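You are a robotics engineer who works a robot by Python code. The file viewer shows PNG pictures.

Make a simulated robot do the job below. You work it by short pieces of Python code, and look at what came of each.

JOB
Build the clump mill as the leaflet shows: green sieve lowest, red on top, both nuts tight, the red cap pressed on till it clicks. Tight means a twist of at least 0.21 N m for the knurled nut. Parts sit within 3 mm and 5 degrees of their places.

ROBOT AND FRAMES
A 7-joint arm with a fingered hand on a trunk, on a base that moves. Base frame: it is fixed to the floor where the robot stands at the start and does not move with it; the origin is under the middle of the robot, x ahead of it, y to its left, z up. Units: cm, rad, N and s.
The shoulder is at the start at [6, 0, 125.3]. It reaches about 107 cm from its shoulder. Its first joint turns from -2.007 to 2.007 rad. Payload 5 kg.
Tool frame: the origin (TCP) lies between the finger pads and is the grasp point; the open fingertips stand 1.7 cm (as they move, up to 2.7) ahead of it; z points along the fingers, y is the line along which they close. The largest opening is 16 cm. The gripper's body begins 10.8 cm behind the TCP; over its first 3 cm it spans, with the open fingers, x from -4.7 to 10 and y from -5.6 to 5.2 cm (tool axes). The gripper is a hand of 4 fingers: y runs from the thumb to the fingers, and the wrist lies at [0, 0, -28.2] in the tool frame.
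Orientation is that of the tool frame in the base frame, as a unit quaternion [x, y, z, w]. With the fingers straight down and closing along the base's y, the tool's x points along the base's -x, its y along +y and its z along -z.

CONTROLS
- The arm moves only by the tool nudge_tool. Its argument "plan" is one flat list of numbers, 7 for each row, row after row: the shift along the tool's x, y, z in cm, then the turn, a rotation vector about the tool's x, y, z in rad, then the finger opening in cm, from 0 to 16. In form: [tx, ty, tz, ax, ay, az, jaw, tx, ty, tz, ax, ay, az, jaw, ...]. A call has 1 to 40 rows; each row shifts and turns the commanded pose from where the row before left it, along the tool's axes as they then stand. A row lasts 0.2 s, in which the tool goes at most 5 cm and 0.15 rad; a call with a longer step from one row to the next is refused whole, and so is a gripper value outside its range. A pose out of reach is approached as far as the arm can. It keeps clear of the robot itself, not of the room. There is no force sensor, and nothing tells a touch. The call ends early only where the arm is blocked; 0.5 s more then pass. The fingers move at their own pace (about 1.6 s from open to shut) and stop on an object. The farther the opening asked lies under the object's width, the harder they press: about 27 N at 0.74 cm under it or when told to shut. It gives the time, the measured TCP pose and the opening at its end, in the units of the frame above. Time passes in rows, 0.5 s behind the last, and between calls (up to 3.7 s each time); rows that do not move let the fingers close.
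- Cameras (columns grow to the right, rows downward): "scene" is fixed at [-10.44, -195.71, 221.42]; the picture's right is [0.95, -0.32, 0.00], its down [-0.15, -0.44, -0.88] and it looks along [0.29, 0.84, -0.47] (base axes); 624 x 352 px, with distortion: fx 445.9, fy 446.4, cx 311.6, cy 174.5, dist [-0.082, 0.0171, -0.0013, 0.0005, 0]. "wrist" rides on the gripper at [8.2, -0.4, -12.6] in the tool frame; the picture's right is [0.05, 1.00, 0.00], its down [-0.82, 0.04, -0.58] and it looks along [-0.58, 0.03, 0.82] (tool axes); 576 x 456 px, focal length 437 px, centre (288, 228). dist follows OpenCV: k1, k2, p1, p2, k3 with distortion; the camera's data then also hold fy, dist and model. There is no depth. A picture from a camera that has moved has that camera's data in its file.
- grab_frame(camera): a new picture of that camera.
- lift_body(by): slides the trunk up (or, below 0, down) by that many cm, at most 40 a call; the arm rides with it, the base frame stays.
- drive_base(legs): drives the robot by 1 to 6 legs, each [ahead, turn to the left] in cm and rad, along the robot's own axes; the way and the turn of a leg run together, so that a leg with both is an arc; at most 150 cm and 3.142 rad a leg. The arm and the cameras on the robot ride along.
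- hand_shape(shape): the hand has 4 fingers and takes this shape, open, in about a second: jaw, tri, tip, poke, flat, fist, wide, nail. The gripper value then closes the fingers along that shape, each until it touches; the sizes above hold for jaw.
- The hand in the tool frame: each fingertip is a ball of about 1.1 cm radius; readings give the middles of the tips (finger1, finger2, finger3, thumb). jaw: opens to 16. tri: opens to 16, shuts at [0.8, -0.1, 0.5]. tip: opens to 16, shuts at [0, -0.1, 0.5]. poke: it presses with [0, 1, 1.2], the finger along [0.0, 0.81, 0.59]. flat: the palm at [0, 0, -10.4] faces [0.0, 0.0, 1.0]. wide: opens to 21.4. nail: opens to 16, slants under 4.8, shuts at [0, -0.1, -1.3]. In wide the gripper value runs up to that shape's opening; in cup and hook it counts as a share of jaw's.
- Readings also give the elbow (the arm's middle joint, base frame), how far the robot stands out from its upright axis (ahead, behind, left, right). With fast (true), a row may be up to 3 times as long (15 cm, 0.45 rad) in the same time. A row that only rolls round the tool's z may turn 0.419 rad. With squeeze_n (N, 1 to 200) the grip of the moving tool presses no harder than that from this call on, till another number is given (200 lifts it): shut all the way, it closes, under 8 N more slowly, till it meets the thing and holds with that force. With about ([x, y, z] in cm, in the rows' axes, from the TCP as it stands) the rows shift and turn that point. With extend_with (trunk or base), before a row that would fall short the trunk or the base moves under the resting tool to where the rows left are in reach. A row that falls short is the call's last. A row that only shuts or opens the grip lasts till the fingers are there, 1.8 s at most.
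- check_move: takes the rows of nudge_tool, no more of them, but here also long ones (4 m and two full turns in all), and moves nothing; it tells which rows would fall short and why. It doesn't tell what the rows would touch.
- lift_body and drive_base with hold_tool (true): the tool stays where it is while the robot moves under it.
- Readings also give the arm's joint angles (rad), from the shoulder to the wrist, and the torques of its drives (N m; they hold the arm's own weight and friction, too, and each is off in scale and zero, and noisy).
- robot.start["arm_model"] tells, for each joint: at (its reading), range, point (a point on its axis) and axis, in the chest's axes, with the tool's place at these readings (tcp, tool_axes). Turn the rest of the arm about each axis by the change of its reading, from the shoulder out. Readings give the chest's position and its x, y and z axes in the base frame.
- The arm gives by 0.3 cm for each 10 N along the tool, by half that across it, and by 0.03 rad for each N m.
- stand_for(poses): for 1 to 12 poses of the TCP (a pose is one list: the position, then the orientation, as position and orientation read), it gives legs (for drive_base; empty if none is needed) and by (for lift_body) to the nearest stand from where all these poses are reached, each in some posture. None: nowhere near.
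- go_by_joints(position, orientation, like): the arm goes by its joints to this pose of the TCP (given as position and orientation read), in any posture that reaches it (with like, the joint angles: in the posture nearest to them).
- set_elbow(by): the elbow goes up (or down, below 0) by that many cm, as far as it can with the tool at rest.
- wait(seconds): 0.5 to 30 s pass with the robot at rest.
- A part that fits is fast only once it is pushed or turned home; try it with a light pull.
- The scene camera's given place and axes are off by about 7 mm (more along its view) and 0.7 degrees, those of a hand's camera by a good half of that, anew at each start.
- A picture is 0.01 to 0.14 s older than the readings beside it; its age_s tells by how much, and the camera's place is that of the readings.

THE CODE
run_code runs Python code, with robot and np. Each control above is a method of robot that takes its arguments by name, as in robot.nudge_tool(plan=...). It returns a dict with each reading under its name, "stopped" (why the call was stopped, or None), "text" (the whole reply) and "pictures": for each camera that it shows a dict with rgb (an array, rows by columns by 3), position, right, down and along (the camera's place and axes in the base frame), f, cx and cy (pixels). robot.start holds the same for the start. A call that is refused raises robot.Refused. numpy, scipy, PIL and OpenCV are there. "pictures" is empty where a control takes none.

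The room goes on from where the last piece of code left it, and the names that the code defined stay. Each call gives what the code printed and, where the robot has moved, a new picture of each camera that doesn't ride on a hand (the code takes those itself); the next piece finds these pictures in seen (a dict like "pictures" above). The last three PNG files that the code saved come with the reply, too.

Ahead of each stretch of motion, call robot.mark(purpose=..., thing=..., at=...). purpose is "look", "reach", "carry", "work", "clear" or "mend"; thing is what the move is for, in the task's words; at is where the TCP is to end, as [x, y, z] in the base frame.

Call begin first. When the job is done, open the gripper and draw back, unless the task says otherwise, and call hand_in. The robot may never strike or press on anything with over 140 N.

Request:
begin()

```text
The code runs in /workdir/runs/start0.
time: 0.0
position: [47.44, -22.44, 117.41]
orientation: [0.0, 1.0, 0.0, 0.0]
grip_width: 16.03
shape: jaw
fingertips: [[2.99, 8.98, 0.67], [0.05, 8.91, 0.62], [-2.95, 9.01, 0.72], [-0.04, -9.17, 0.37]]
joint angles: [0.028, 0.223, -0.527, 1.916, -0.204, 1.216, -2.519]
joint torques: [-0.03, -23.98, -1.95, -8.5, 0.16, -0.01, -0.02]
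elbow: [17.52, -2.3, 162.42]
trunk travel left (down, up): [-86.2, 12.8]
robot x, y, heading: [0.12, -0.06, 0.002]
stands out: [54.1, 30.2, 34.5, 34.5]
chest position: [0.04, -0.05, 125.36]
chest axes: [[1.0, 0.0, 0.0], [0.0, 1.0, 0.0], [0.0, 0.0, 1.0]]
at 0 s; pictures: scene
```

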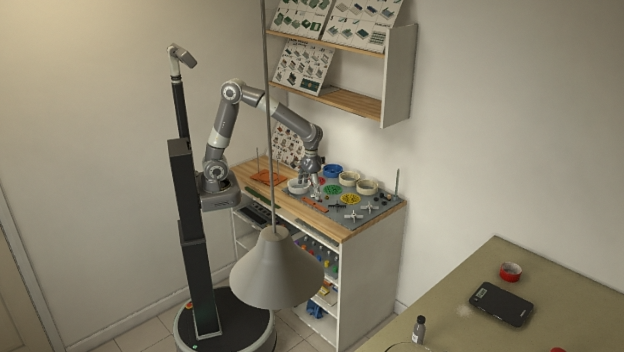

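```python
from PIL import Image
import cv2, json
print({k:(v if k!='pictures' else None) for k,v in robot.start.items()})
s=robot.grab_frame(camera='scene'); w=robot.grab_frame(camera='wrist')
sp=s['pictures']['scene']; wp=w['pictures']['wrist']
print({k:v for k,v in sp.items() if k!='rgb'}); print({k:v for k,v in wp.items() if k!='rgb'})
im=Image.fromarray(sp['rgb']); im.crop((220,110,420,260)).resize((1200,900),Image.BICUBIC).save('a.png')
Image.fromarray(wp['rgb']).resize((1152,912),Image.BICUBIC).save('b.png')
im.crop((240,0,440,130)).resize((1200,780),Image.BICUBIC).save('c.png')
```

```text
{'stopped': None, 'text': 'time: 0.0\nposition: [47.44, -22.44, 117.41]\norientation: [0.0, 1.0, 0.0, 0.0]\ngrip_width: 16.03\nshape: jaw\nfingertips: [[2.99, 8.98, 0.67], [0.05, 8.91, 0.62], [-2.95, 9.01, 0.72], [-0.04, -9.17, 0.37]]\njoint angles: [0.028, 0.223, -0.527, 1.916, -0.204, 1.216, -2.519]\njoint torques: [-0.03, -23.98, -1.95, -8.5, 0.16, -0.01, -0.02]\nelbow: [17.52, -2.3, 162.42]\ntrunk travel left (down, up): [-86.2, 12.8]\nrobot x, y, heading: [0.12, -0.06, 0.002]\nstands out: [54.1, 30.2, 34.5, 34.5]\nchest position: [0.04, -0.05, 125.36]\nchest axes: [[1.0, 0.0, 0.0], [0.0, 1.0, 0.0], [0.0, 0.0, 1.0]]', 'time': 0.0, 'position': [47.44, -22.44, 117.41], 'orientation': [0.0, 1.0, 0.0, 0.0], 'grip_width': 16.03, 'shape': 'jaw', 'fingertips': [[2.99, 8.98, 0.67], [0.05, 8.91, 0.62], [-2.95, 9.01, 0.72], [-0.04, -9.17, 0.37]], 'joint angles': [0.028, 0.223, -0.527, 1.916, -0.204, 1.216, -2.519], 'joint torques': [-0.03, -23.98, -1.95, -8.5, 0.16, -0.01, -0.02], 'elbow': [17.52, -2.3, 162.42], 'trunk travel left (down, up)': [-86.2, 12.8], 'robot x, y, heading': [0.12, -0.06, 0.002], 'stands out': [54.1, 30.2, 34.5, 34.5], 'chest position': [0.04, -0.05, 125.36], 'chest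 axes': [[1.0, 0.0, 0.0], [0.0, 1.0, 0.0], [0.0, 0.0, 1.0]], 'pictures': None, 'arm_model': {'at': [0.0281, 0.22375, -0.52796, 1.9162, -0.20455, 1.21615, -2.51781], 'range': [[-1.95477, 1.95477], [-0.31416, 2.70526], [-2.56563, 2.56563], [0.03491, 2.56563], [-2.86234, 2.86234], [-2.86234, 2.86234], [-3.00197, 3.00197]], 'point': [[6.0, 0.0, -9.99], [5.99, 0.0, 0.01], [8.57, -0.07, 11.32], [17.85, -2.33, 36.97], [28.64, -9.27, 33.92], [47.45, -22.48, 20.28], [47.45, -22.48, 13.28]], 'axis': [[0.0, 0.0, -1.0], [0.0282, 0.9996, 0.0], [0.2218, -0.0063, 0.9751], [0.5153, 0.8497, -0.1118], [0.7039, -0.494, -0.5105], [0.7029, 0.5058, -0.5001], [0.0001, 0.0, -1.0]], 'slides': [False, False, False, False, False, False, False], 'tcp': [47.46, -22.48, -7.9], 'tool_axes': [[-1.0, 0.0, -0.0001], [0.0, 1.0, 0.0], [0.0001, 0.0, -1.0]]}}
{'position': array([ -10.44, -195.71,  221.42]), 'right': array([ 0.9459, -0.3243,  0.    ]), 'down': array([-0.1518, -0.4429, -0.8836]), 'along': array([ 0.2866,  0.8359, -0.4682]), 'f': 445.9, 'cx': 311.6, 'cy': 174.5, 'fy': 446.4, 'dist': array([-0.082 ,  0.0171, -0.0013,  0.0005,  0.    ]), 'model': 'radial', 'age_s': 0.1}
{'position': array([ 39.39, -22.97, 129.98]), 'right': array([-5.310e-02,  9.986e-01, -6.000e-04]), 'down': array([0.8148, 0.0436, 0.5782]), 'along': array([ 0.5775,  0.0303, -0.8159]), 'f': 437.2, 'cx': 288.0, 'cy': 228.0, 'age_s': 0.049}
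at 0 s; pictures: a.png, b.png, c.png
```

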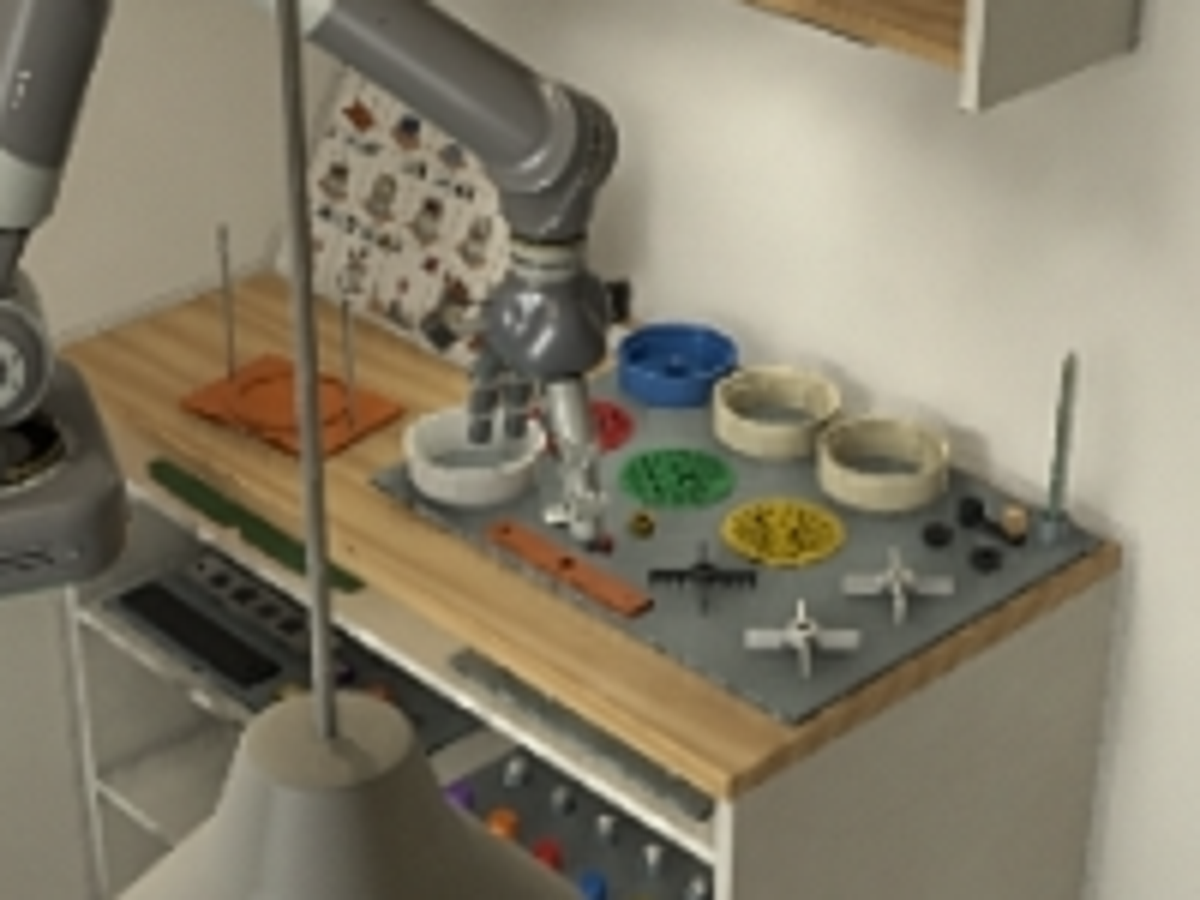

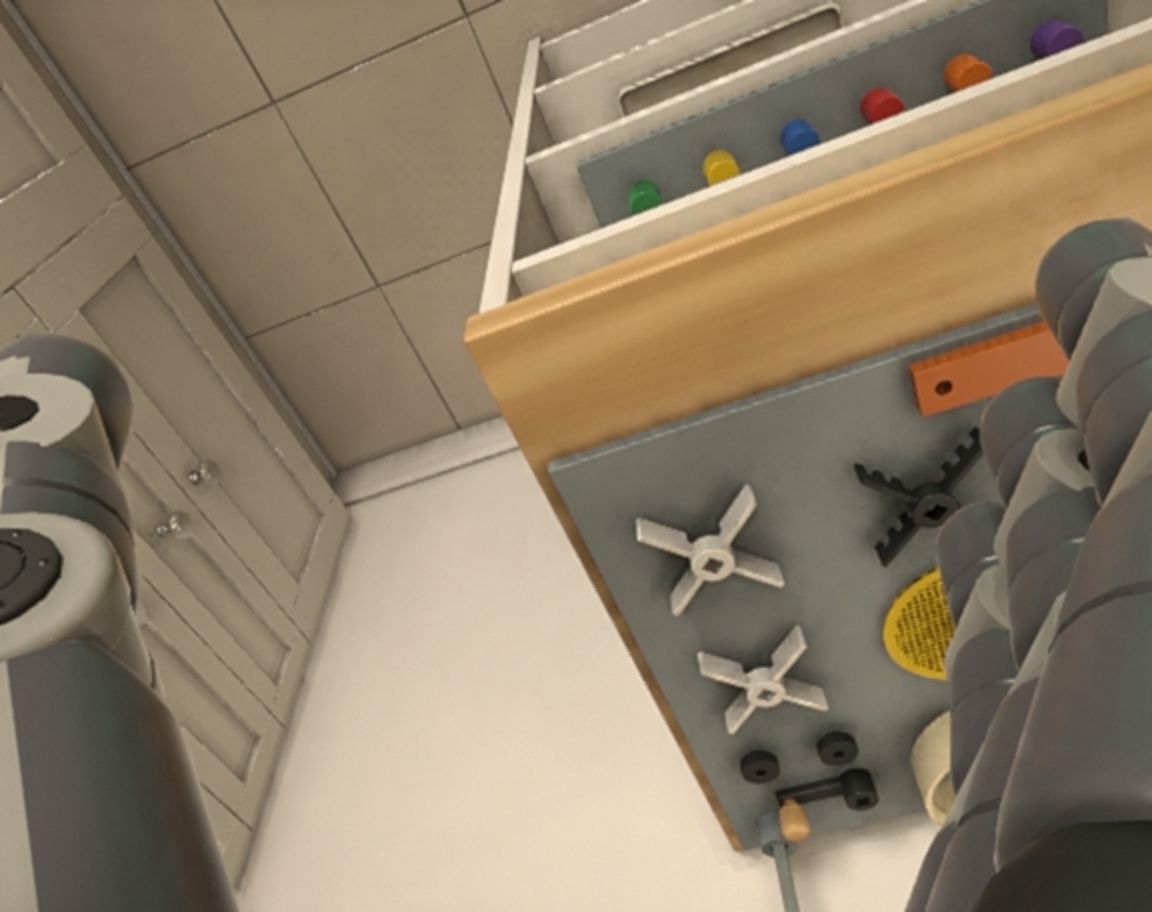

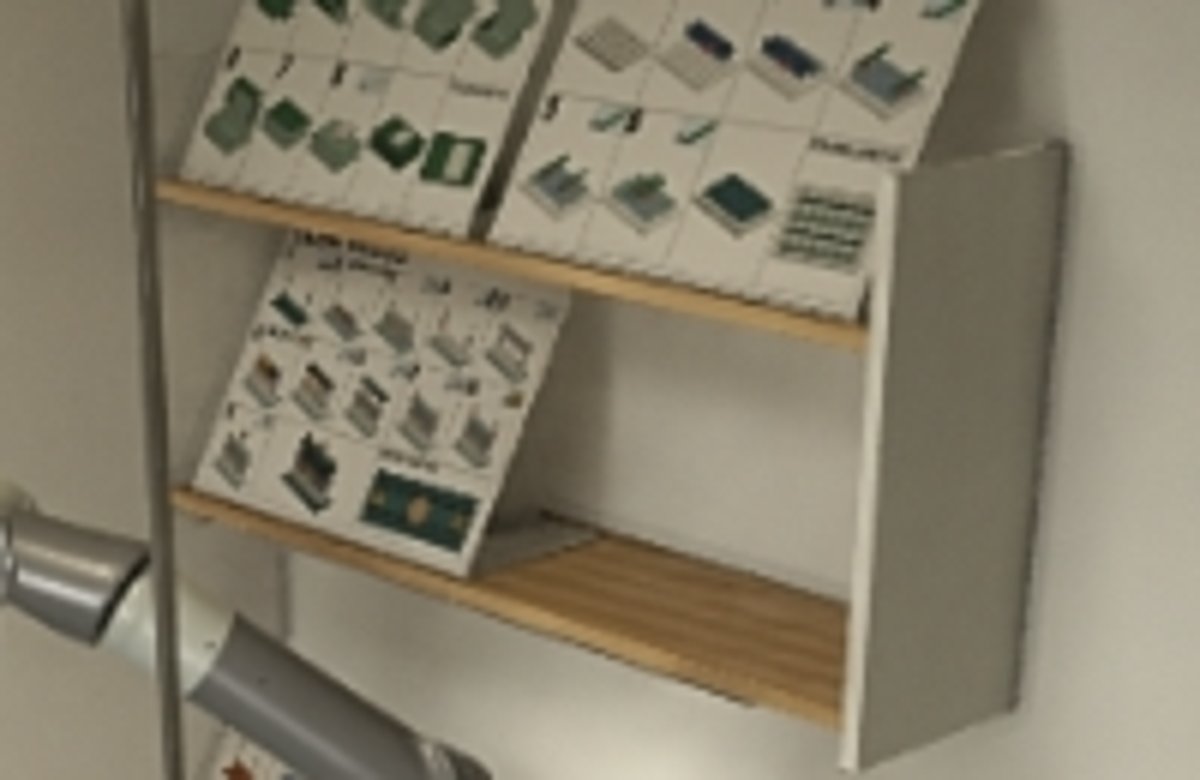

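```python
from scipy.spatial.transform import Rotation as Rot
np.set_printoptions(precision=2,suppress=True,linewidth=160)
def ray(p,u,v):
    fy=p.get('fy',p['f'])
    if 'dist' in p:
        K=np.array([[p['f'],0,p['cx']],[0,fy,p['cy']],[0,0,1]])
        x,y=cv2.undistortPoints(np.array([[[u,v]]],float),K,np.array(p['dist']))[0,0]
    else: x,y=(u-p['cx'])/p['f'],(v-p['cy'])/fy
    d=np.array(p['along'])+x*np.array(p['right'])+y*np.array(p['down'])
    return np.array(p['position'],float),d/np.linalg.norm(d)
def onz(p,u,v,z):
    o,d=ray(p,u,v); return o+d*(z-o[2])/d[2]
def proj(p,X):
    X=np.atleast_2d(X)-p['position']; z=X@p['along']; x=X@p['right']/z; y=X@p['down']/z
    if 'dist' in p:
        k1,k2,p1,p2,k3=p['dist']; r=x*x+y*y; f=1+k1*r+k2*r*r+k3*r**3
        x,y=x*f+2*p1*x*y+p2*(r+2*x*x), y*f+p1*(r+2*y*y)+2*p2*x*y
    return np.stack([p['cx']+p['f']*x,p['cy']+p.get('fy',p['f'])*y],1)
def tri(obs):
    A=np.zeros((3,3));b=np.zeros(3);R=[]
    for p,u,v in obs:
        o,d=ray(p,u,v);M=np.eye(3)-np.outer(d,d);A+=M;b+=M@o;R.append((o,M))
    X=np.linalg.solve(A,b); return X,[round(float(np.linalg.norm(M@(X-o))),2) for o,M in R]
S=lambda u,v:(sp,220+u/6-.5,110+v/6-.5)
W=lambda u,v:(wp,u/2-.5,v/2-.5)
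for n,a,b in [('corner',(730,778),(467,340)),('matcorner',(792,720),(549,468)),('rot1',(802,628),(712,565)),('rot2',(898,575),(765,692)),('blackrot',(703,570),(932,512)),('nut',(985,555),(760,768)),('nut2',(937,531),(837,749)),('farcorner',(1118,545),(738,851))]:
    print(n,*tri([S(*a),W(*b)]))
```

```text
corner [ 62.44 -27.79  87.65] [0.47, 0.47]
matcorner [ 70.18 -22.99  88.54] [0.47, 0.47]
rot1 [ 75.56 -12.74  90.47] [0.46, 0.46]
rot2 [87.72 -7.14 90.07] [0.6, 0.6]
blackrot [70.93 -0.4  90.26] [0.49, 0.49]
nut [97.61 -5.56 89.25] [0.66, 0.66]
nut2 [95.29  0.   89.1 ] [0.75, 0.75]
farcorner [112.86  -4.49  86.87] [0.49, 0.49]
at 0 s; pictures: none, as the robot has not moved
```

```python
a=np.radians(24.8); D=np.array([np.cos(a),np.sin(a),0]); L=np.array([-np.sin(a),np.cos(a),0])
for n,(u,v),z in [('corner',(730,778),88),('leftcorner',(62,350),88),('leftfar',(275,272),88),('base1',(182,403),88.5),('base2',(272,354),88.5),('base3',(403,410),88.5),('base4',(315,460),88.5),('rodL',(232,378),88.5),('rodR',(350,425),88.5),('white',(473,440),92),('blue',(677,345),92),('beige1',(778,392),92),('beige2',(883,442),92),('green',(678,476),88.7),('yellow',(783,530),88.7),('red',(585,425),88.7),('brass',(641,523),89),('cap',(600,543),89),('bar',(568,565),89),('shaft',(1052,535),88.5),('leafL',(310,290),88),('leafR',(470,367),88)]:
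    X=onz(*S(u,v),z); print(n,X,'D,L',round(X@D,1),round(X@L,1))
def vert(p,u,v,xy):
    o,d=ray(p,u,v); t=((np.array(xy)-o[:2])@d[:2])/(d[:2]@d[:2]); return o+t*d
print(vert(*S(222,226),onz(*S(232,378),88.5)[:2]), vert(*S(1072,352),onz(*S(1052,535),88.5)[:2]))
def onplane(p,u,v,n,c):
    o,d=ray(p,u,v); return o+d*(c-o@n)/(d@n)
X=onplane(sp,382,127,L,-35); 
for l in(-51,-45,-40): X=onplane(sp,382,127,L,l); print('shelf corner',X,X@D, onplane(sp,410,118,L,l)@D,onplane(sp,410,118,L,l))
im.crop((250,100,340,190)).resize((1080,1080),Image.LANCZOS).save('a.png')
```

```text
corner [ 62.79 -27.96  88.  ] D,L 45.3 -51.7
leftcorner [23.25 68.83 88.  ] D,L 50.0 52.7
leftfar [50.18 80.65 88.  ] D,L 79.4 52.2
base1 [33.05 51.48 88.5 ] D,L 51.6 32.9
base2 [44.71 59.43 88.5 ] D,L 65.5 35.2
base3 [54.66 42.45 88.5 ] D,L 67.4 15.6
base4 [43.27 35.09 88.5 ] D,L 54.0 13.7
rodL [39.31 55.32 88.5 ] D,L 58.9 33.7
rodR [48.56 41.08 88.5 ] D,L 61.3 16.9
white [57.81 27.85 92.  ] D,L 64.2 1.0
blue [84.66 40.73 92.  ] D,L 93.9 1.5
beige1 [90.64 27.38 92.  ] D,L 93.8 -13.2
beige2 [96.37 14.18 92.  ] D,L 93.4 -27.6
green [76.71 19.83 88.7 ] D,L 78.0 -14.2
yellow [82.48  6.75 88.7 ] D,L 77.7 -28.5
red [71.47 32.85 88.7 ] D,L 78.7 -0.2
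brass [69.8  11.98 89.  ] D,L 68.4 -18.4
cap [64.79  9.76 89.  ] D,L 62.9 -18.3
bar [60.59  6.98 89.  ] D,L 57.9 -19.1
shaft [106.83  -2.31  88.5 ] D,L 96.0 -46.9
leafL [52.85 74.65 88.  ] D,L 79.3 45.6
leafR [64.49 50.42 88.  ] D,L 79.7 18.7
[ 39.27  55.33 106.34] [106.92  -2.37 108.33]
shelf corner [ 87.44 -15.78 140.52] 72.75873479615436 96.37960164957126 [108.88  -5.87 139.05]
shelf corner [ 92.24  -6.95 136.55] 80.82174476094677 105.60161410446648 [114.74   3.44 135.01]
shelf corner [ 96.25   0.41 133.24] 87.54091973160712 113.28662448354581 [119.62  11.21 131.64]
at 0 s; pictures: a.png
```

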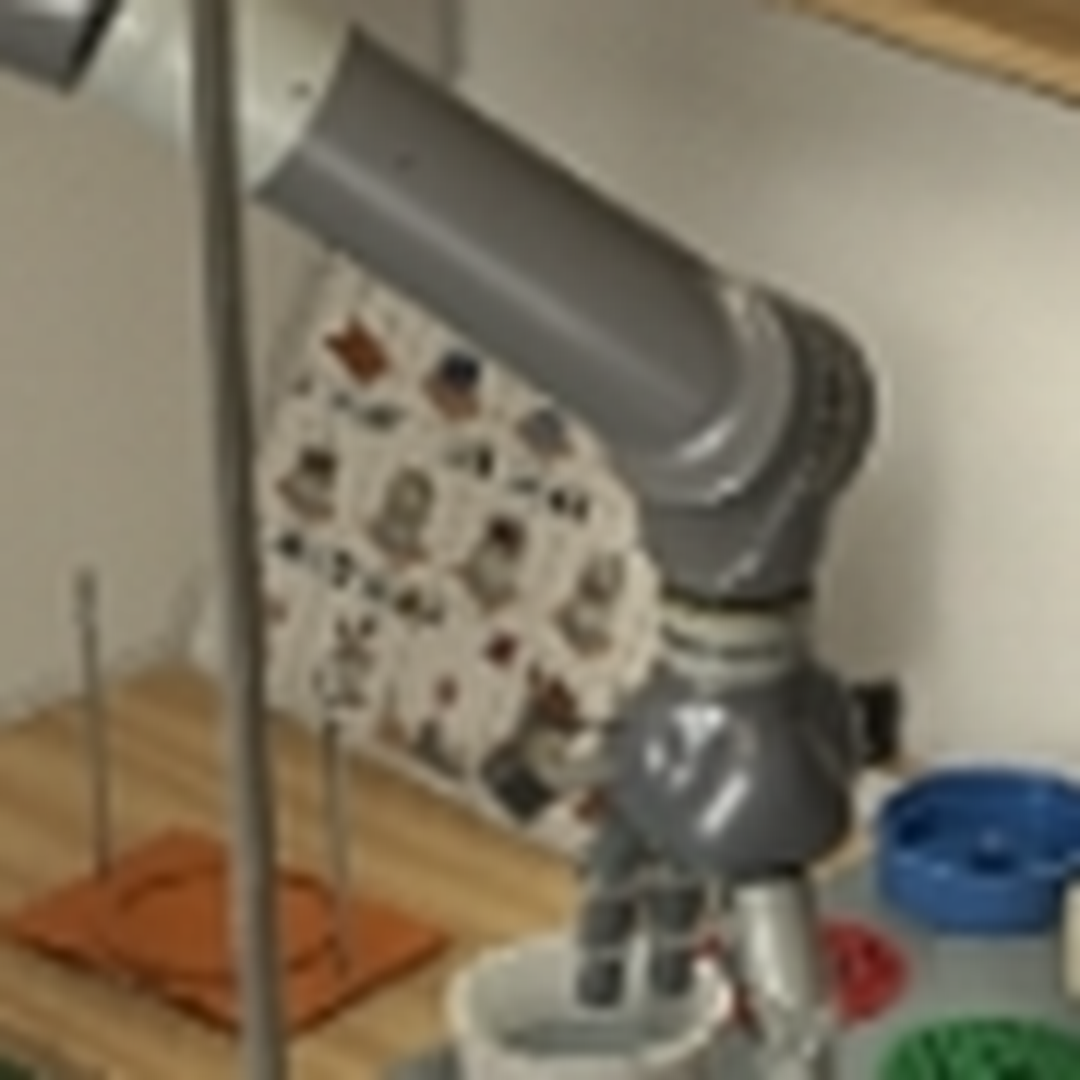

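```python
def overlay(p,pts,crop=None,s=4,rot=False,fn='a.png',r=2):
    I=p['rgb']; 
    if crop is None: crop=(0,0,I.shape[1],I.shape[0])
    J=cv2.resize(np.ascontiguousarray(I[crop[1]:crop[3],crop[0]:crop[2]]),None,fx=s,fy=s,interpolation=cv2.INTER_CUBIC)
    cols=[(255,0,0),(0,255,0),(0,120,255),(255,255,0),(255,0,255),(0,255,255)]
    for i,P in enumerate(pts):
        for u,v in proj(p,P):
            if abs(u)<5000 and abs(v)<5000: cv2.circle(J,(int(round((u-crop[0]+.5)*s-.5)),int(round((v-crop[1]+.5)*s-.5))),r,cols[i%6],-1)
    if rot: J=J[::-1,::-1]
    Image.fromarray(J).save(fn)
def circ(c,r,n=48):
    t=np.linspace(0,2*np.pi,n,endpoint=False); return np.array(c)+r*np.stack([np.cos(t),np.sin(t),0*t],1)
overlay(sp,[circ([0,0,30],30.2),circ([0,0,30],34.5),circ([0,0,20],34.5)],(150,230,370,352),5)
q=[0,1,0,0]
for P in ([84.7,40.7,91],[96.4,14.2,91],[106.8,-2.3,104],[44,47,100],[97.6,-5.6,89]):
    print(P,robot.stand_for(poses=[P+q])['text'])
print(robot.check_move(plan=[0,10,0,0,0,0,16]))
```

```text
[84.7, 40.7, 91] legs: None
by: None
[96.4, 14.2, 91] legs: None
by: None
[106.8, -2.3, 104] legs: None
by: None
[44, 47, 100] legs: []
by: 0.0
[97.6, -5.6, 89] legs: [[0.0, -0.785], [31.82, 0.0], [0.0, 0.785]]
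by: 0.0
{'stopped': None, 'text': 'every row is in reach\nfingertips at the last pose, as now bent (base frame): [[44.5, -3.5, 116.7], [47.5, -3.5, 116.7], [50.5, -3.5, 116.7], [47.5, -21.7, 117.0]]', 'every row is in reach': '', 'fingertips at the last pose, as now bent (base frame)': [[44.5, -3.5, 116.7], [47.5, -3.5, 116.7], [50.5, -3.5, 116.7], [47.5, -21.7, 117.0]], 'pictures': {}}
at 0 s; pictures: scene, a.png
```

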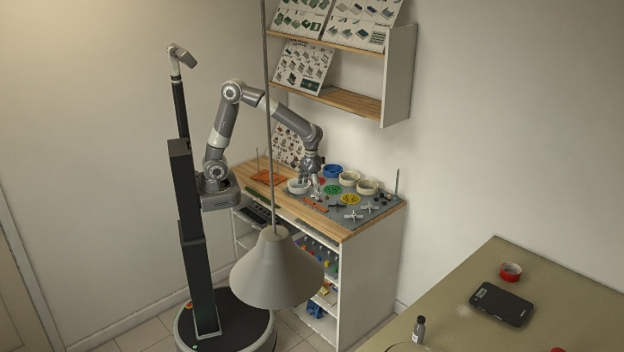

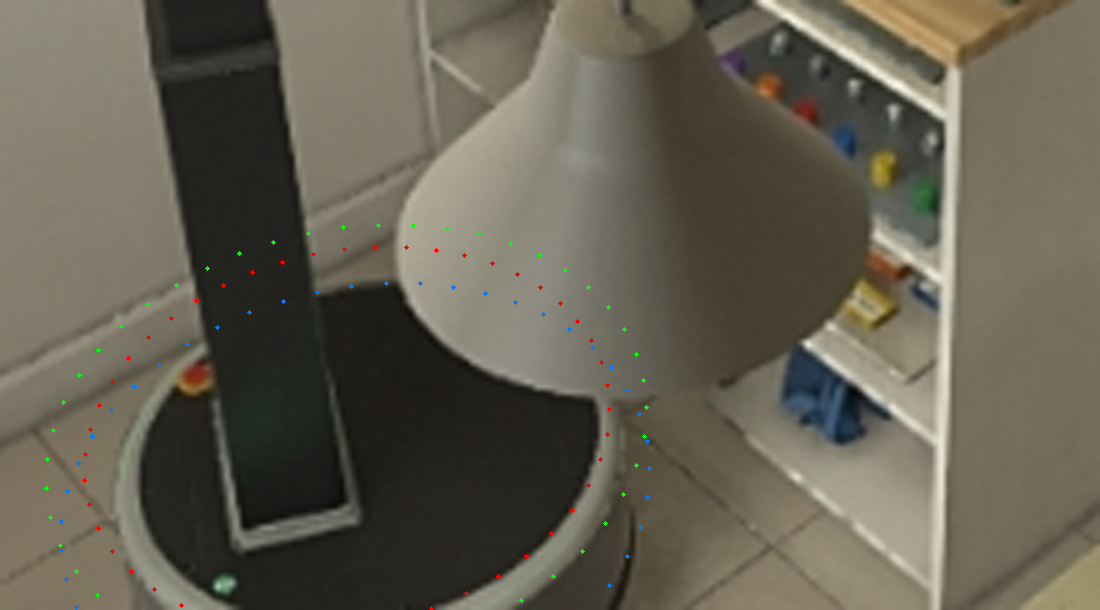

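```python
from scipy.spatial.transform import Slerp
A0=np.radians(23.5); D=np.array([np.cos(A0),np.sin(A0),0]); L=np.array([-np.sin(A0),np.cos(A0),0]); Z=np.array([0,0,1.])
def B(d,l,z): return d*D+l*L+z*Z
def toB(X): X=np.array(X); return np.stack([X@D,X@L,X@Z],-1)
R0=Rot.from_quat([0,1,0,0])
def ori(yaw,tilt=0,tdir=None):
    # yaw (deg, base frame) of the hand; tilt: fingers lean toward tdir (deg, default yaw)
    if tdir is None: tdir=yaw
    t=np.radians(tdir); ax=np.array([np.sin(t),-np.cos(t),0])
    return Rot.from_rotvec(ax*np.radians(tilt))*Rot.from_euler('z',yaw,degrees=True)*R0
class St: pass
st=St(); st.p=np.array(robot.start['position']); st.R=Rot.from_quat(robot.start['orientation']); st.jaw=16.; st.r=robot.start
PICS={}
def rows_for(wps,p0=None,Rs=None,j0=None):
    # wps: dicts p,R,jaw,v (cm/row),w (rad/row),blend
    p=st.p.copy() if p0 is None else np.array(p0,float); R=st.R if Rs is None else Rs; j=st.jaw if j0 is None else j0
    P=[p];Q=[R];J=[j];T=[0.];BL=[0]
    for w in wps:
        p2=np.array(w.get('p',P[-1]),float);R2=w.get('R',Q[-1]);j2=w.get('jaw',J[-1])
        n=max(np.linalg.norm(p2-P[-1])/w.get('v',4.),(Q[-1].inv()*R2).magnitude()/w.get('w',.12),w.get('n',0),1e-3)
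        P.append(p2);Q.append(R2);J.append(j2);T.append(T[-1]+n);BL.append(w.get('blend',1.5))
    T=np.array(T);P=np.array(P);N=int(np.ceil(T[-1]-1e-6));sl=Slerp(T,Rot.concatenate(Q))
    rows=[];pp=p;Rp=R;path=[]
    for k in range(1,N+1):
        t=min(T[-1]*k/N,T[-1]); x=np.array([np.interp(t,T,P[:,i]) for i in range(3)])
        for i in range(1,len(T)-1):
            h=min(BL[i],(T[i]-T[i-1])/2,(T[i+1]-T[i])/2)
            if h>0 and abs(t-T[i])<h:
                v1=(P[i]-P[i-1])/(T[i]-T[i-1]);v2=(P[i+1]-P[i])/(T[i+1]-T[i]);x=x+(v2-v1)*(h-abs(t-T[i]))**2/(4*h)
        Rn=sl(t); rows.append(list(Rp.inv().apply(x-pp))+list((Rp.inv()*Rn).as_rotvec())+[float(np.interp(t,T,J))]); pp=x;Rp=Rn;path.append((x,Rn))
    return np.array(rows),path
def show(r):
    st.r=r; p=np.array(r['position']); R=Rot.from_quat(r['orientation'])
    print('t',r['time'],'pos',p,'B',toB(p),'err',p-st.p,'rerr',np.degrees((R*st.R.inv()).as_rotvec()),'grip',r['grip_width'],'elbowB',toB(r['elbow']),'stopped',r['stopped'])
    print('   q',r['joint angles'],'tau',r['joint torques'],'chest',r['chest position'])
def go(*wps,**kw):
    rows,path=rows_for(wps)
    for i in range(0,len(rows),40):
        r=robot.nudge_tool(plan=[float(x) for x in rows[i:i+40].ravel()],**kw)
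        k=min(i+40,len(rows))-1; st.p,st.R=path[k]; st.jaw=rows[k][6]
        if r['stopped']: print(r['text']); break
    show(r); return r
def chk(*wps):
    rows,path=rows_for(wps); print(len(rows),robot.check_move(plan=[float(x) for x in rows[:40].ravel()])['text'])
def pic(name,fn='a.png',s=2,rot=True):
    p=robot.grab_frame(camera='wrist')['pictures']['wrist']; PICS[name]=p
    p['tcp']=np.array(st.r['position']); p['Rt']=Rot.from_quat(st.r['orientation'])
    if fn: overlay(p,[],None,s,rot,fn)
    return p
PICS['w0']=wp
tg=B(57,-17,116)
robot.mark(purpose='look',thing='leaflet and parts of the clump mill',at=list(tg))
r=go(dict(p=tg,R=ori(23.5)))
print(r['pictures'].keys())
pic('w1');
```

```text
t 2.1 pos [ 59.05   7.35 116.  ] B [ 57.08 -16.81 116.  ] err [-0.    0.21  0.  ] rerr [-0.11 -0.02 -0.07] grip 16.03 elbowB [ 23.12  -4.6  159.89] stopped None
   q [-0.346, 0.37, -0.255, 1.726, -0.244, 1.243, -2.265] tau [0.56, -30.91, -1.39, -8.33, 0.21, -0.08, -0.05] chest [-0.0, -0.06, 125.37]
dict_keys([])
at 2 s; pictures: scene, a.png
```

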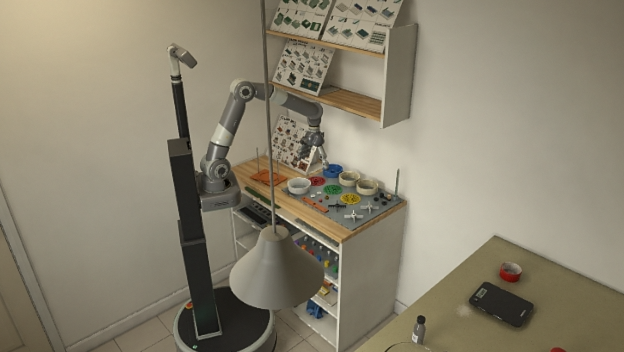

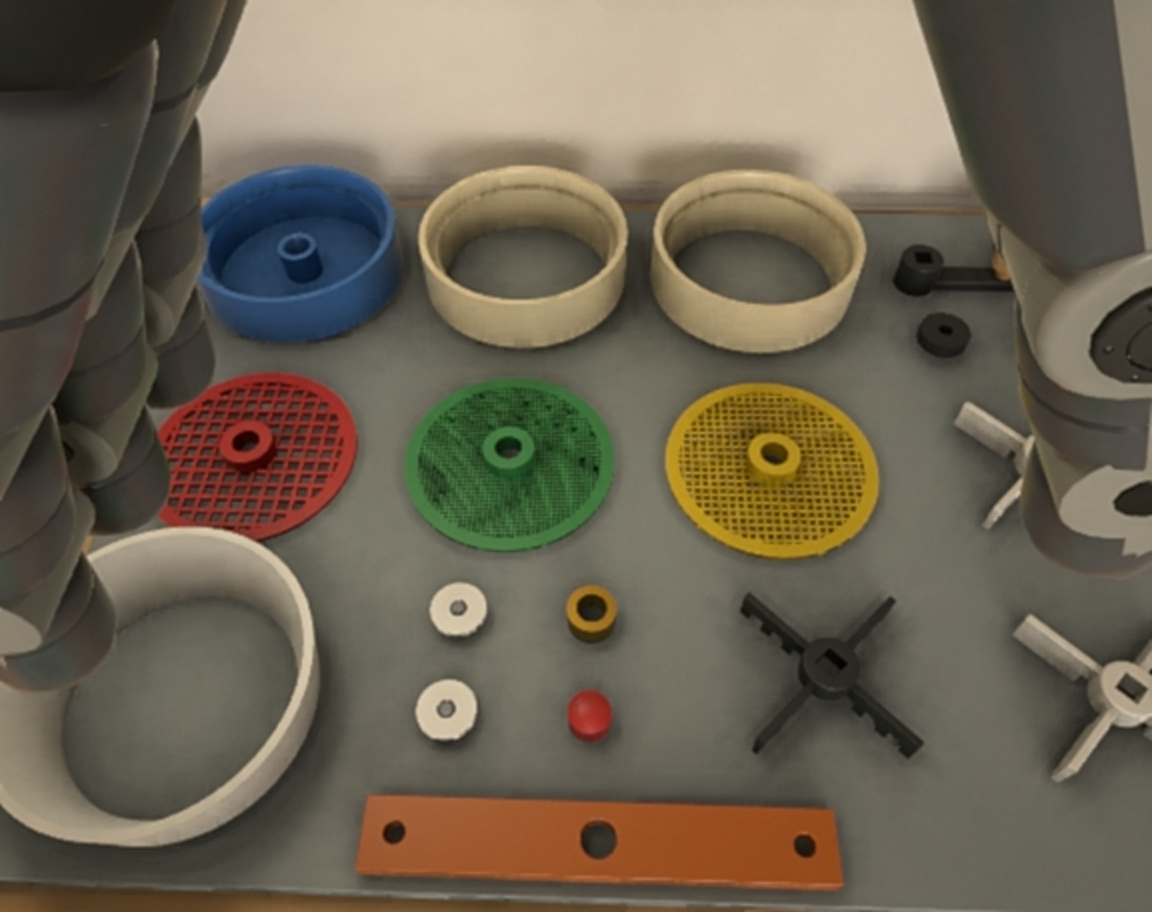

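```python
PICS['s1']=seen['scene']
tg=B(68,32,113.5)
robot.mark(purpose='look',thing='leaflet',at=list(tg))
r=go(dict(p=B(60,12,116),R=ori(23.5,12)),dict(p=tg,R=ori(23.5,26)))
pic('w2',s=2);
```

```text
t 5.3 pos [ 49.51  56.43 113.55] B [ 67.91  32.01 113.55] err [-0.09 -0.03  0.05] rerr [-0.2  -0.13  0.01] grip 16.03 elbowB [ 24.25  13.67 155.16] stopped None
   q [-1.141, 0.595, -0.183, 1.511, -0.445, 0.785, -1.016] tau [0.14, -38.64, -1.27, -8.9, -0.22, -0.8, 0.0] chest [0.03, -0.09, 125.35]
at 5 s; pictures: scene, a.png
```

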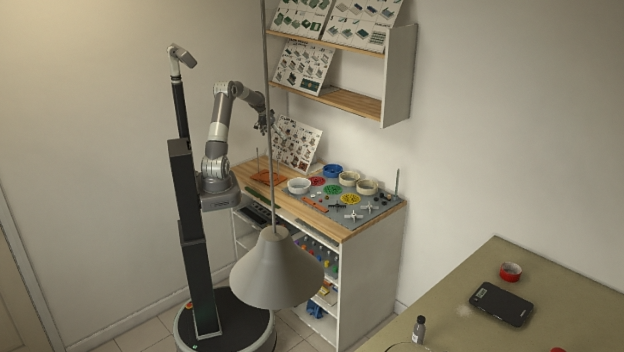

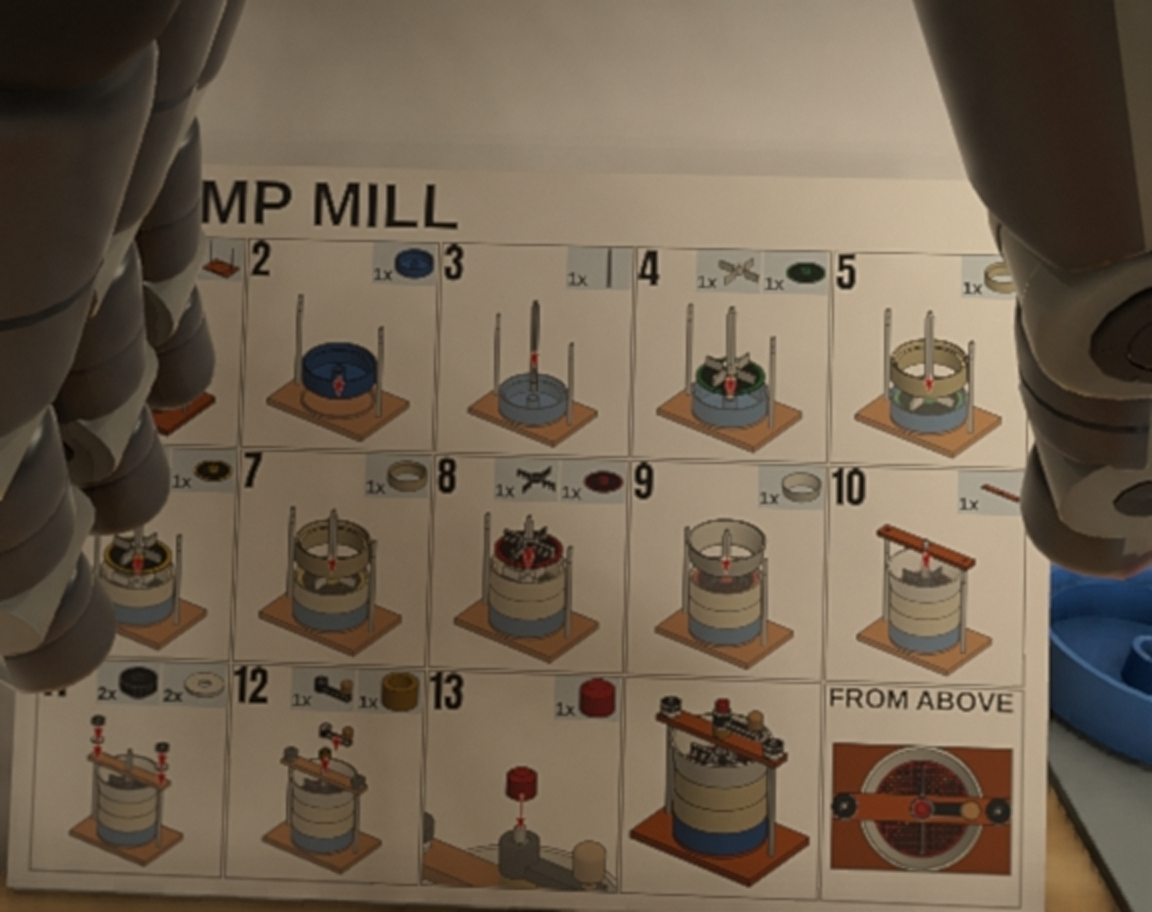

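```python
def avgpic(name,n=6):
    ps=[robot.grab_frame(camera='wrist')['pictures']['wrist'] for _ in range(n)]
    p=dict(ps[0]); p['rgb']=np.mean([q['rgb'].astype(float) for q in ps],0).round().astype(np.uint8)
    p['tcp']=np.array(st.r['position']); p['Rt']=Rot.from_quat(st.r['orientation']); PICS[name]=p
    print([np.round(q['position'],2) for q in ps[:2]], np.abs(ps[0]['rgb'].astype(int)-ps[1]['rgb']).mean())
    return p
p=avgpic('w2')
I=p['rgb'][::-1,::-1]
def z(I,box,s,fn,g=1.5):
    J=np.clip(I[box[1]:box[3],box[0]:box[2]].astype(float)*g,0,255).astype(np.uint8)
    Image.fromarray(J).resize((J.shape[1]*s,J.shape[0]*s),Image.LANCZOS).save(fn)
z(I,(70,115,320,335),5,'a.png'); z(I,(300,115,530,345),5,'b.png'); z(I,(10,325,530,456),3,'c.png')
```

```text
[array([ 37.86,  50.84, 121.28]), array([ 37.86,  50.84, 121.28])] 5.513970110461338
at 5 s; pictures: a.png, b.png, c.png
```

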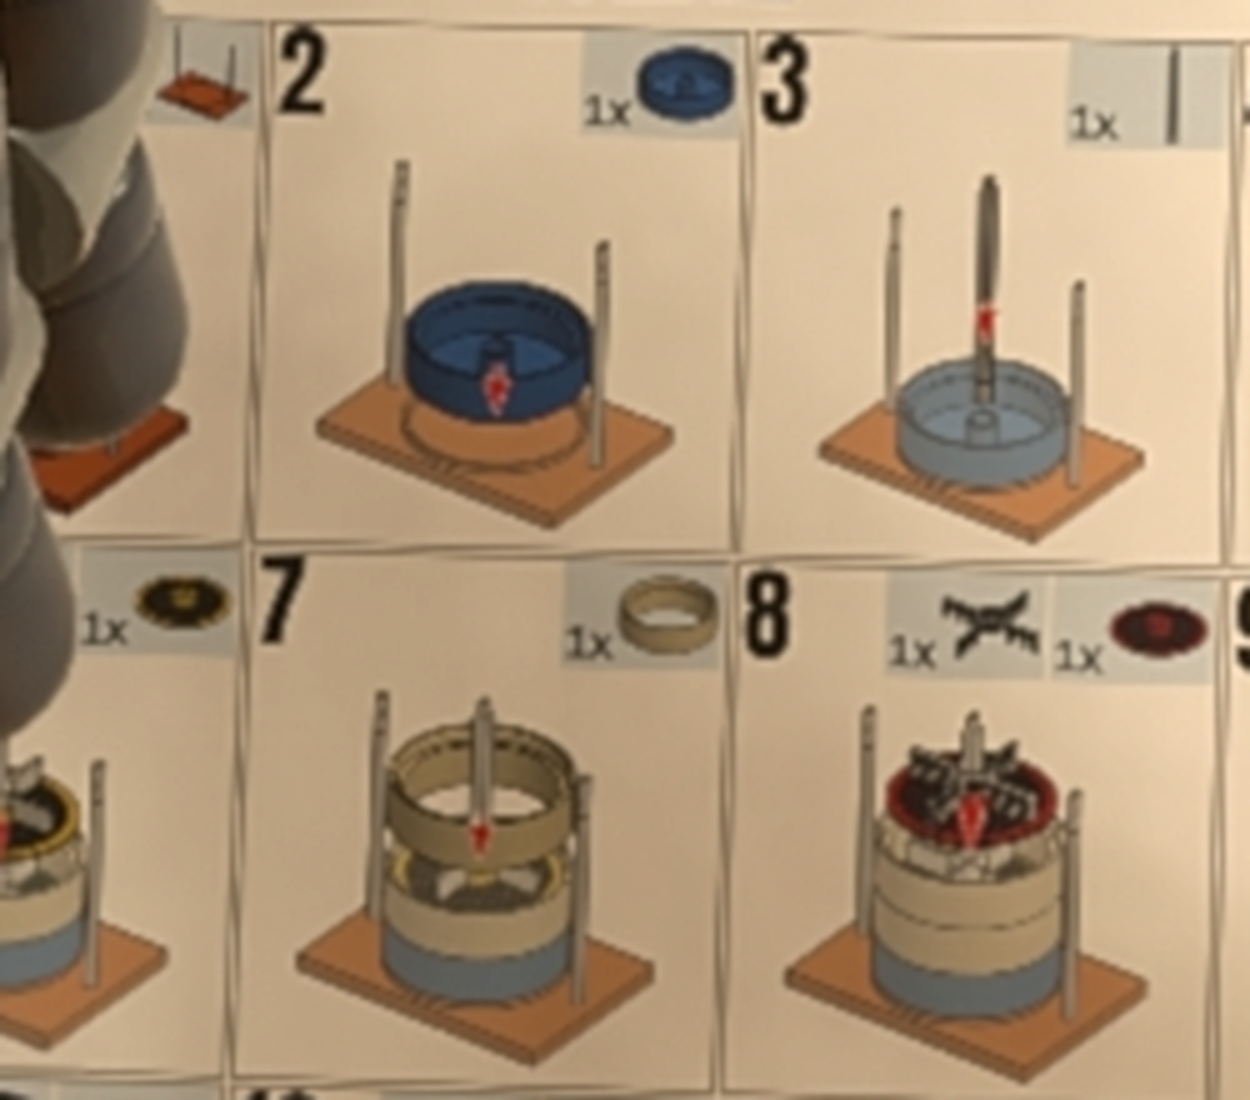

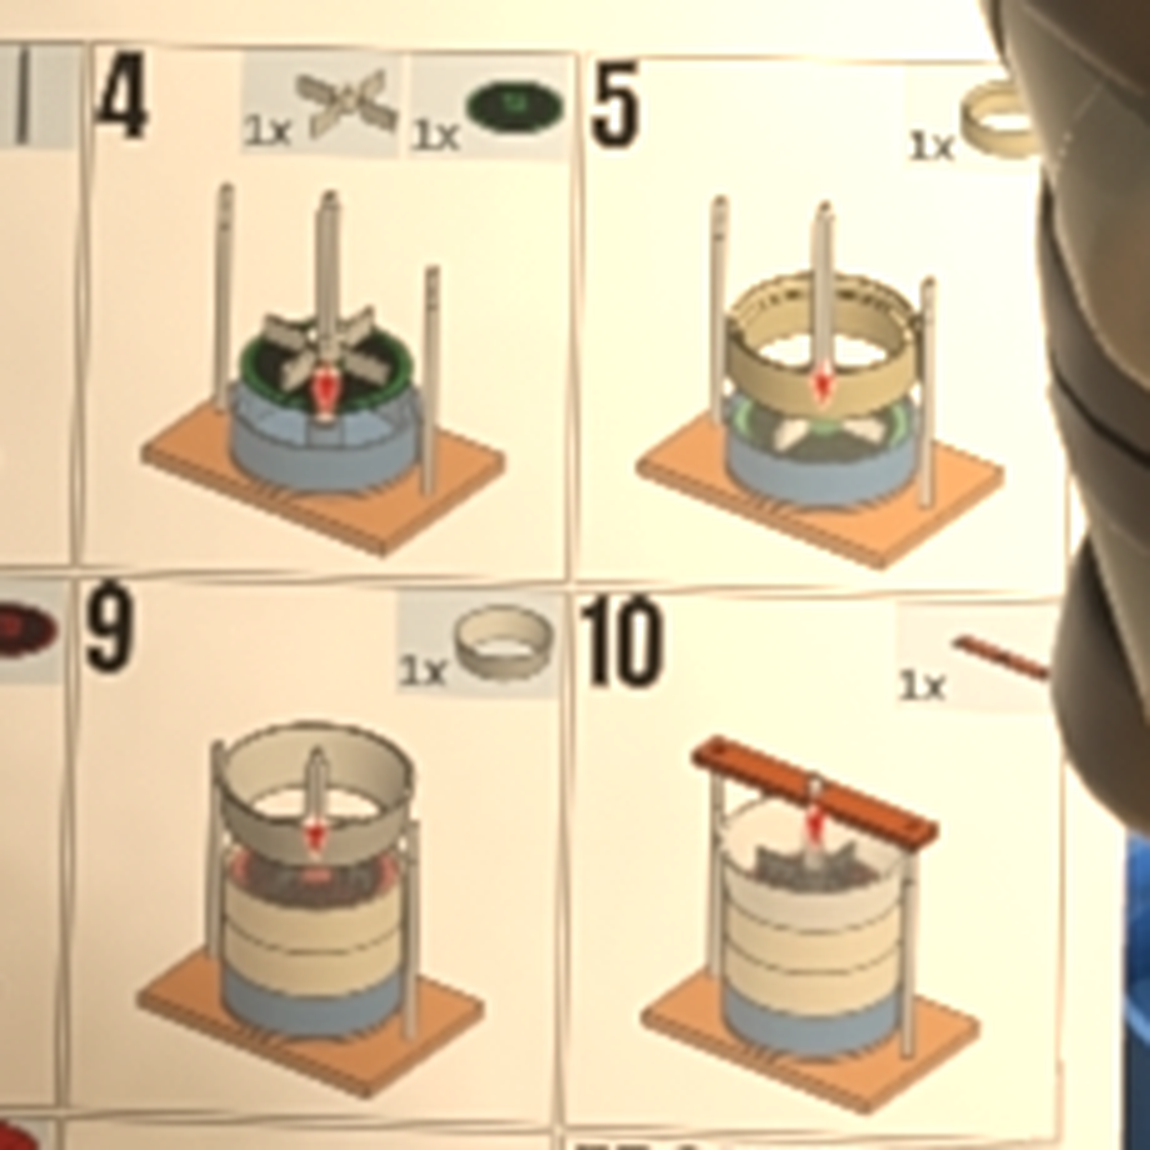

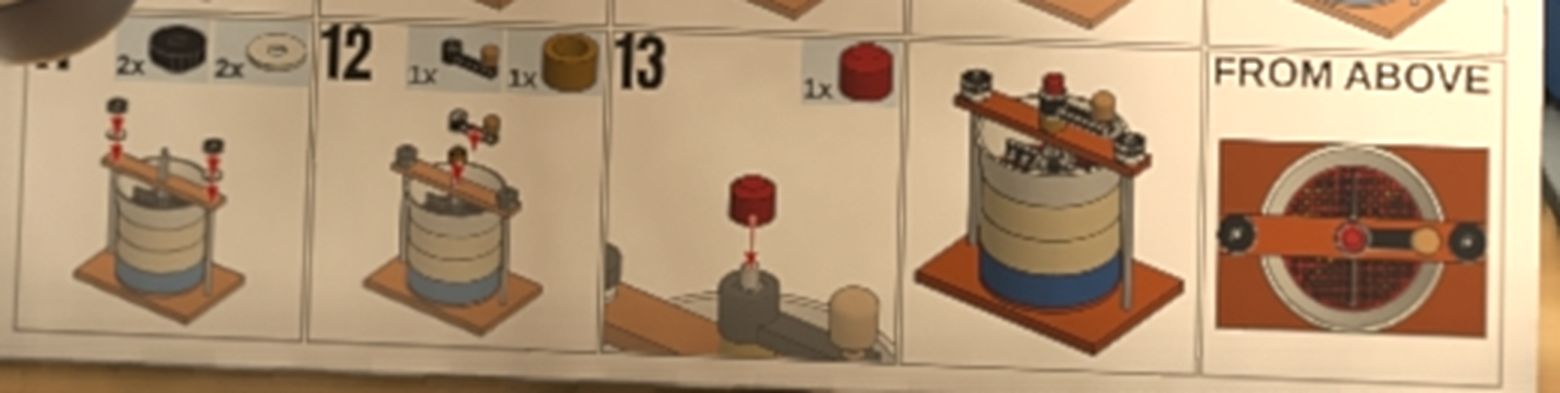

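```python
PICS['s2']=seen['scene']
tg=B(52,24,113)
robot.mark(purpose='look',thing='base plate of the clump mill',at=list(tg))
r=go(dict(p=tg,R=ori(23.5,0)))
p=avgpic('w3'); overlay(p,[],None,2,True,'a.png')
```

```text
t 6.8 pos [ 38.09  42.72 113.03] B [ 51.97  23.99 113.03] err [-0.03 -0.02  0.03] rerr [ 0.02 -0.11  0.15] grip 16.03 elbowB [ 21.35   7.38 159.82] stopped None
   q [-0.977, 0.391, -0.065, 1.763, -0.286, 1.155, -1.396] tau [0.43, -31.59, -0.81, -8.52, 0.01, -0.14, 0.0] chest [-0.0, 0.14, 125.27]
[array([ 30.85,  38.95, 125.68]), array([ 30.85,  38.95, 125.68])] 8.378891020955166
at 7 s; pictures: scene, a.png
```

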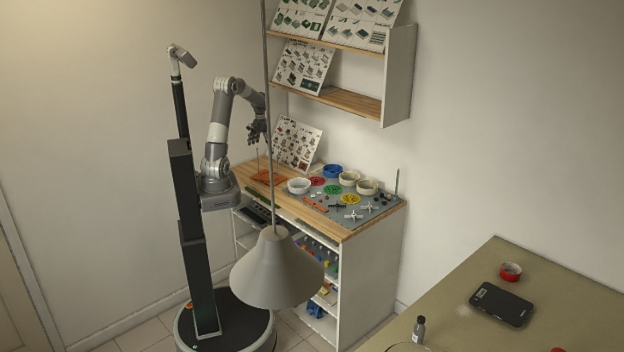

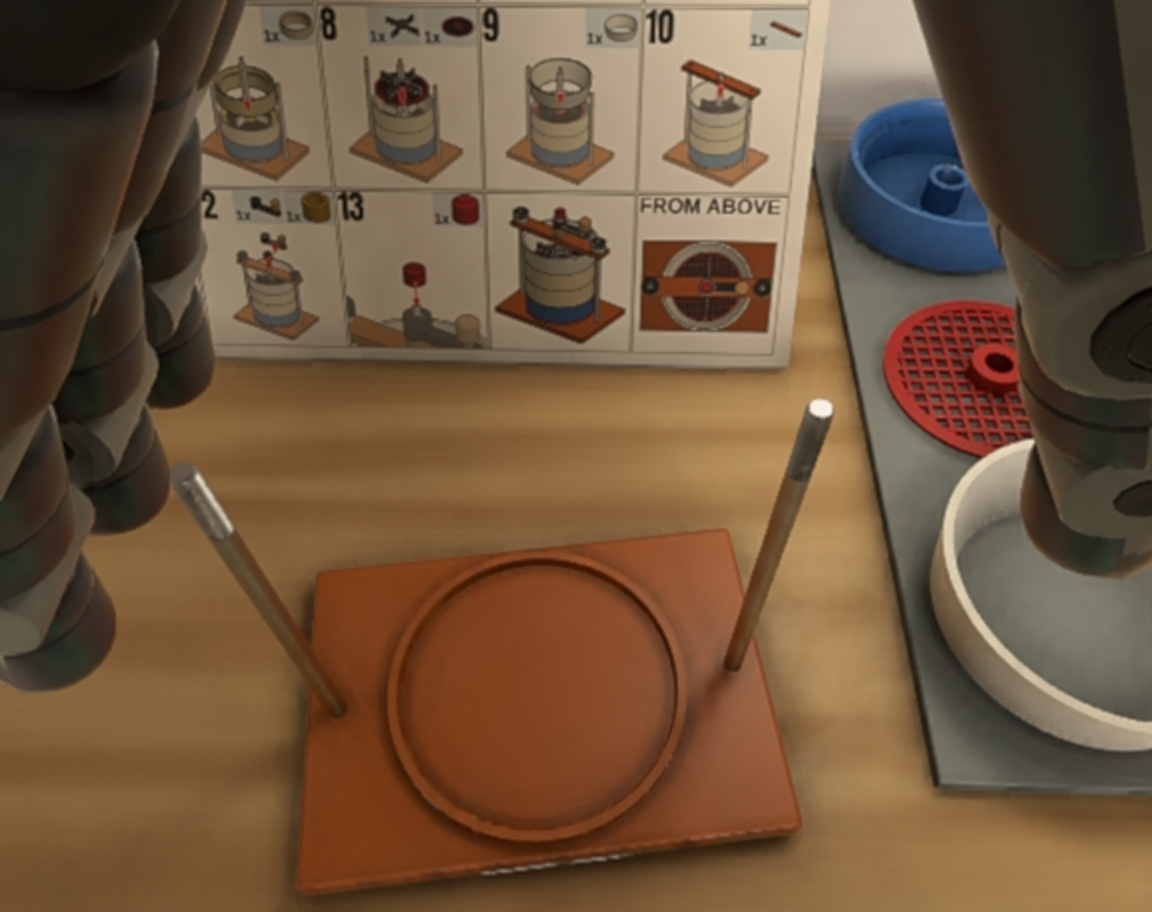

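```python
from scipy.optimize import least_squares
from scipy.ndimage import map_coordinates, gaussian_filter
MB=np.stack([D,L,Z])  # base->bench
CAL=np.zeros(6)  # hand-eye correction in (upright) camera axes: shift, rotvec
ADJ={}
def cam(n,cal=None,adj=None):
    p=PICS[n]; cal=CAL if cal is None else cal; adj=ADJ.get(n,np.zeros(6)) if adj is None else adj
    if 'Rc' not in p:
        M=MB@np.stack([-np.array(p['right']),-np.array(p['down']),np.array(p['along'])],1); U,_,Vt=np.linalg.svd(M); p['Rc']=U@Vt; p['C']=MB@np.array(p['position'])
        p['img']=np.ascontiguousarray(p['rgb'][::-1,::-1])
    c=cal+adj
    return p['C']+p['Rc']@c[:3], p['Rc']@Rot.from_rotvec(c[3:]).as_matrix()
F=437.2; CX,CY=287.5,227.5
def pj(cm,X):
    Y=(np.atleast_2d(X)-cm[0])@cm[1]; return np.stack([CX+F*Y[:,0]/Y[:,2],CY+F*Y[:,1]/Y[:,2]],1)
def rays(cm,uv):
    uv=np.atleast_2d(uv); d=np.stack([(uv[:,0]-CX)/F,(uv[:,1]-CY)/F,np.ones(len(uv))],1)@cm[1].T; return d/np.linalg.norm(d,axis=1)[:,None]
def bp(n,uv,z,s=2,o=(0,0)):
    cm=cam(n); d=rays(cm,(np.array(uv,float)+.5)/s-.5+o); return (cm[0]+d*((z-cm[0][2])/d[:,2])[:,None]).squeeze()
def bv(n,uv,xy,s=2,o=(0,0)):
    cm=cam(n); d=rays(cm,(np.array(uv,float)+.5)/s-.5+o)[0]; t=((np.array(xy[:2])-cm[0][:2])@d[:2])/(d[:2]@d[:2]); return cm[0]+t*d
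def tr(*obs,s=2):
    A=np.zeros((3,3));b=np.zeros(3);R=[]
    for n,u,v in obs:
        cm=cam(n);d=rays(cm,(np.array([u,v])+.5)/s-.5)[0];M=np.eye(3)-np.outer(d,d);A+=M;b+=M@cm[0];R.append((cm[0],M))
    X=np.linalg.solve(A,b); return X,[round(float(np.linalg.norm(M@(X-o))),2) for o,M in R]
def view(n,pts=(),crop=None,s=2,fn='a.png',g=1.,r=1,gam=1.):
    cm=cam(n); I=PICS[n]['img']
    if crop is None: crop=(0,0,576,456)
    J=cv2.resize((np.clip(I[crop[1]:crop[3],crop[0]:crop[2]]*(g/255.),0,1)**gam*255).astype(np.uint8),None,fx=s,fy=s,interpolation=cv2.INTER_CUBIC)
    cols=[(255,0,255),(0,255,0),(0,255,255),(255,255,0),(255,0,0),(0,120,255)]
    for i,P in enumerate(pts):
        P=np.atleast_2d(P)
        if len(P)==0 or P.shape[1]==0: continue
        for u,v in (pj(cm,P) if P.shape[1]==3 else P):
            if abs(u)<5000 and abs(v)<5000: cv2.circle(J,(int(round((u-crop[0]+.5)*s-.5)),int(round((v-crop[1]+.5)*s-.5))),r,cols[i%6],-1)
    Image.fromarray(J).save(fn)
w0=lambda u,v:('w0',1151-u,911-v)
print('redhub',tr(('w1',247,438),('w3',999,361)))
print('bluesock',tr(('w1',297,243),('w3',947,175)))
print('blackrot',tr(('w1',831,660),w0(932,512)))
print('whiterot',tr(('w1',1131,687),w0(712,565)))
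print('barhole',tr(('w1',805,845),w0(943,387)))
print('barcorner',tr(('w1',843,884),w0(910,366)))
print('nut',tr(('w1',945,329),w0(838,753)))
print('crank',tr(('w1',922,257),w0(862,797)))
print('leaf',tr(('w2',1022,908),('w3',772,354)),tr(('w2',625,676),('w3',485,189)),tr(('w2',828,466),('w3',641,7)))
view('w1',crop=(90,70,330,290),s=5,fn='a.png'); view('w1',crop=(170,280,480,456),s=4,fn='b.png'); view('w0',crop=(100,0,290,240),s=4,fn='c.png')
```

```text
redhub (array([76.59,  2.12, 89.81]), [0.2, 0.2])
bluesock (array([91.2 ,  2.51, 90.91]), [0.2, 0.2])
blackrot (array([ 65.1 , -28.47,  89.6 ]), [0.1, 0.1])
whiterot (array([ 64.29, -41.8 ,  90.03]), [0.13, 0.13])
barhole (array([ 57.1 , -26.62,  88.8 ]), [0.1, 0.1])
barcorner (array([ 55.67, -28.09,  88.21]), [0.24, 0.24])
nut (array([ 87.04, -38.07,  89.16]), [0.2, 0.2])
crank (array([ 92.59, -37.38,  89.77]), [0.34, 0.34])
leaf (array([77.64, 14.09, 89.1 ]), [0.2, 0.2]) (array([82.1 , 30.22, 96.16]), [0.14, 0.14]) (array([ 85.81,  22.49, 104.24]), [0.21, 0.21])
at 7 s; pictures: a.png, b.png, c.png
```

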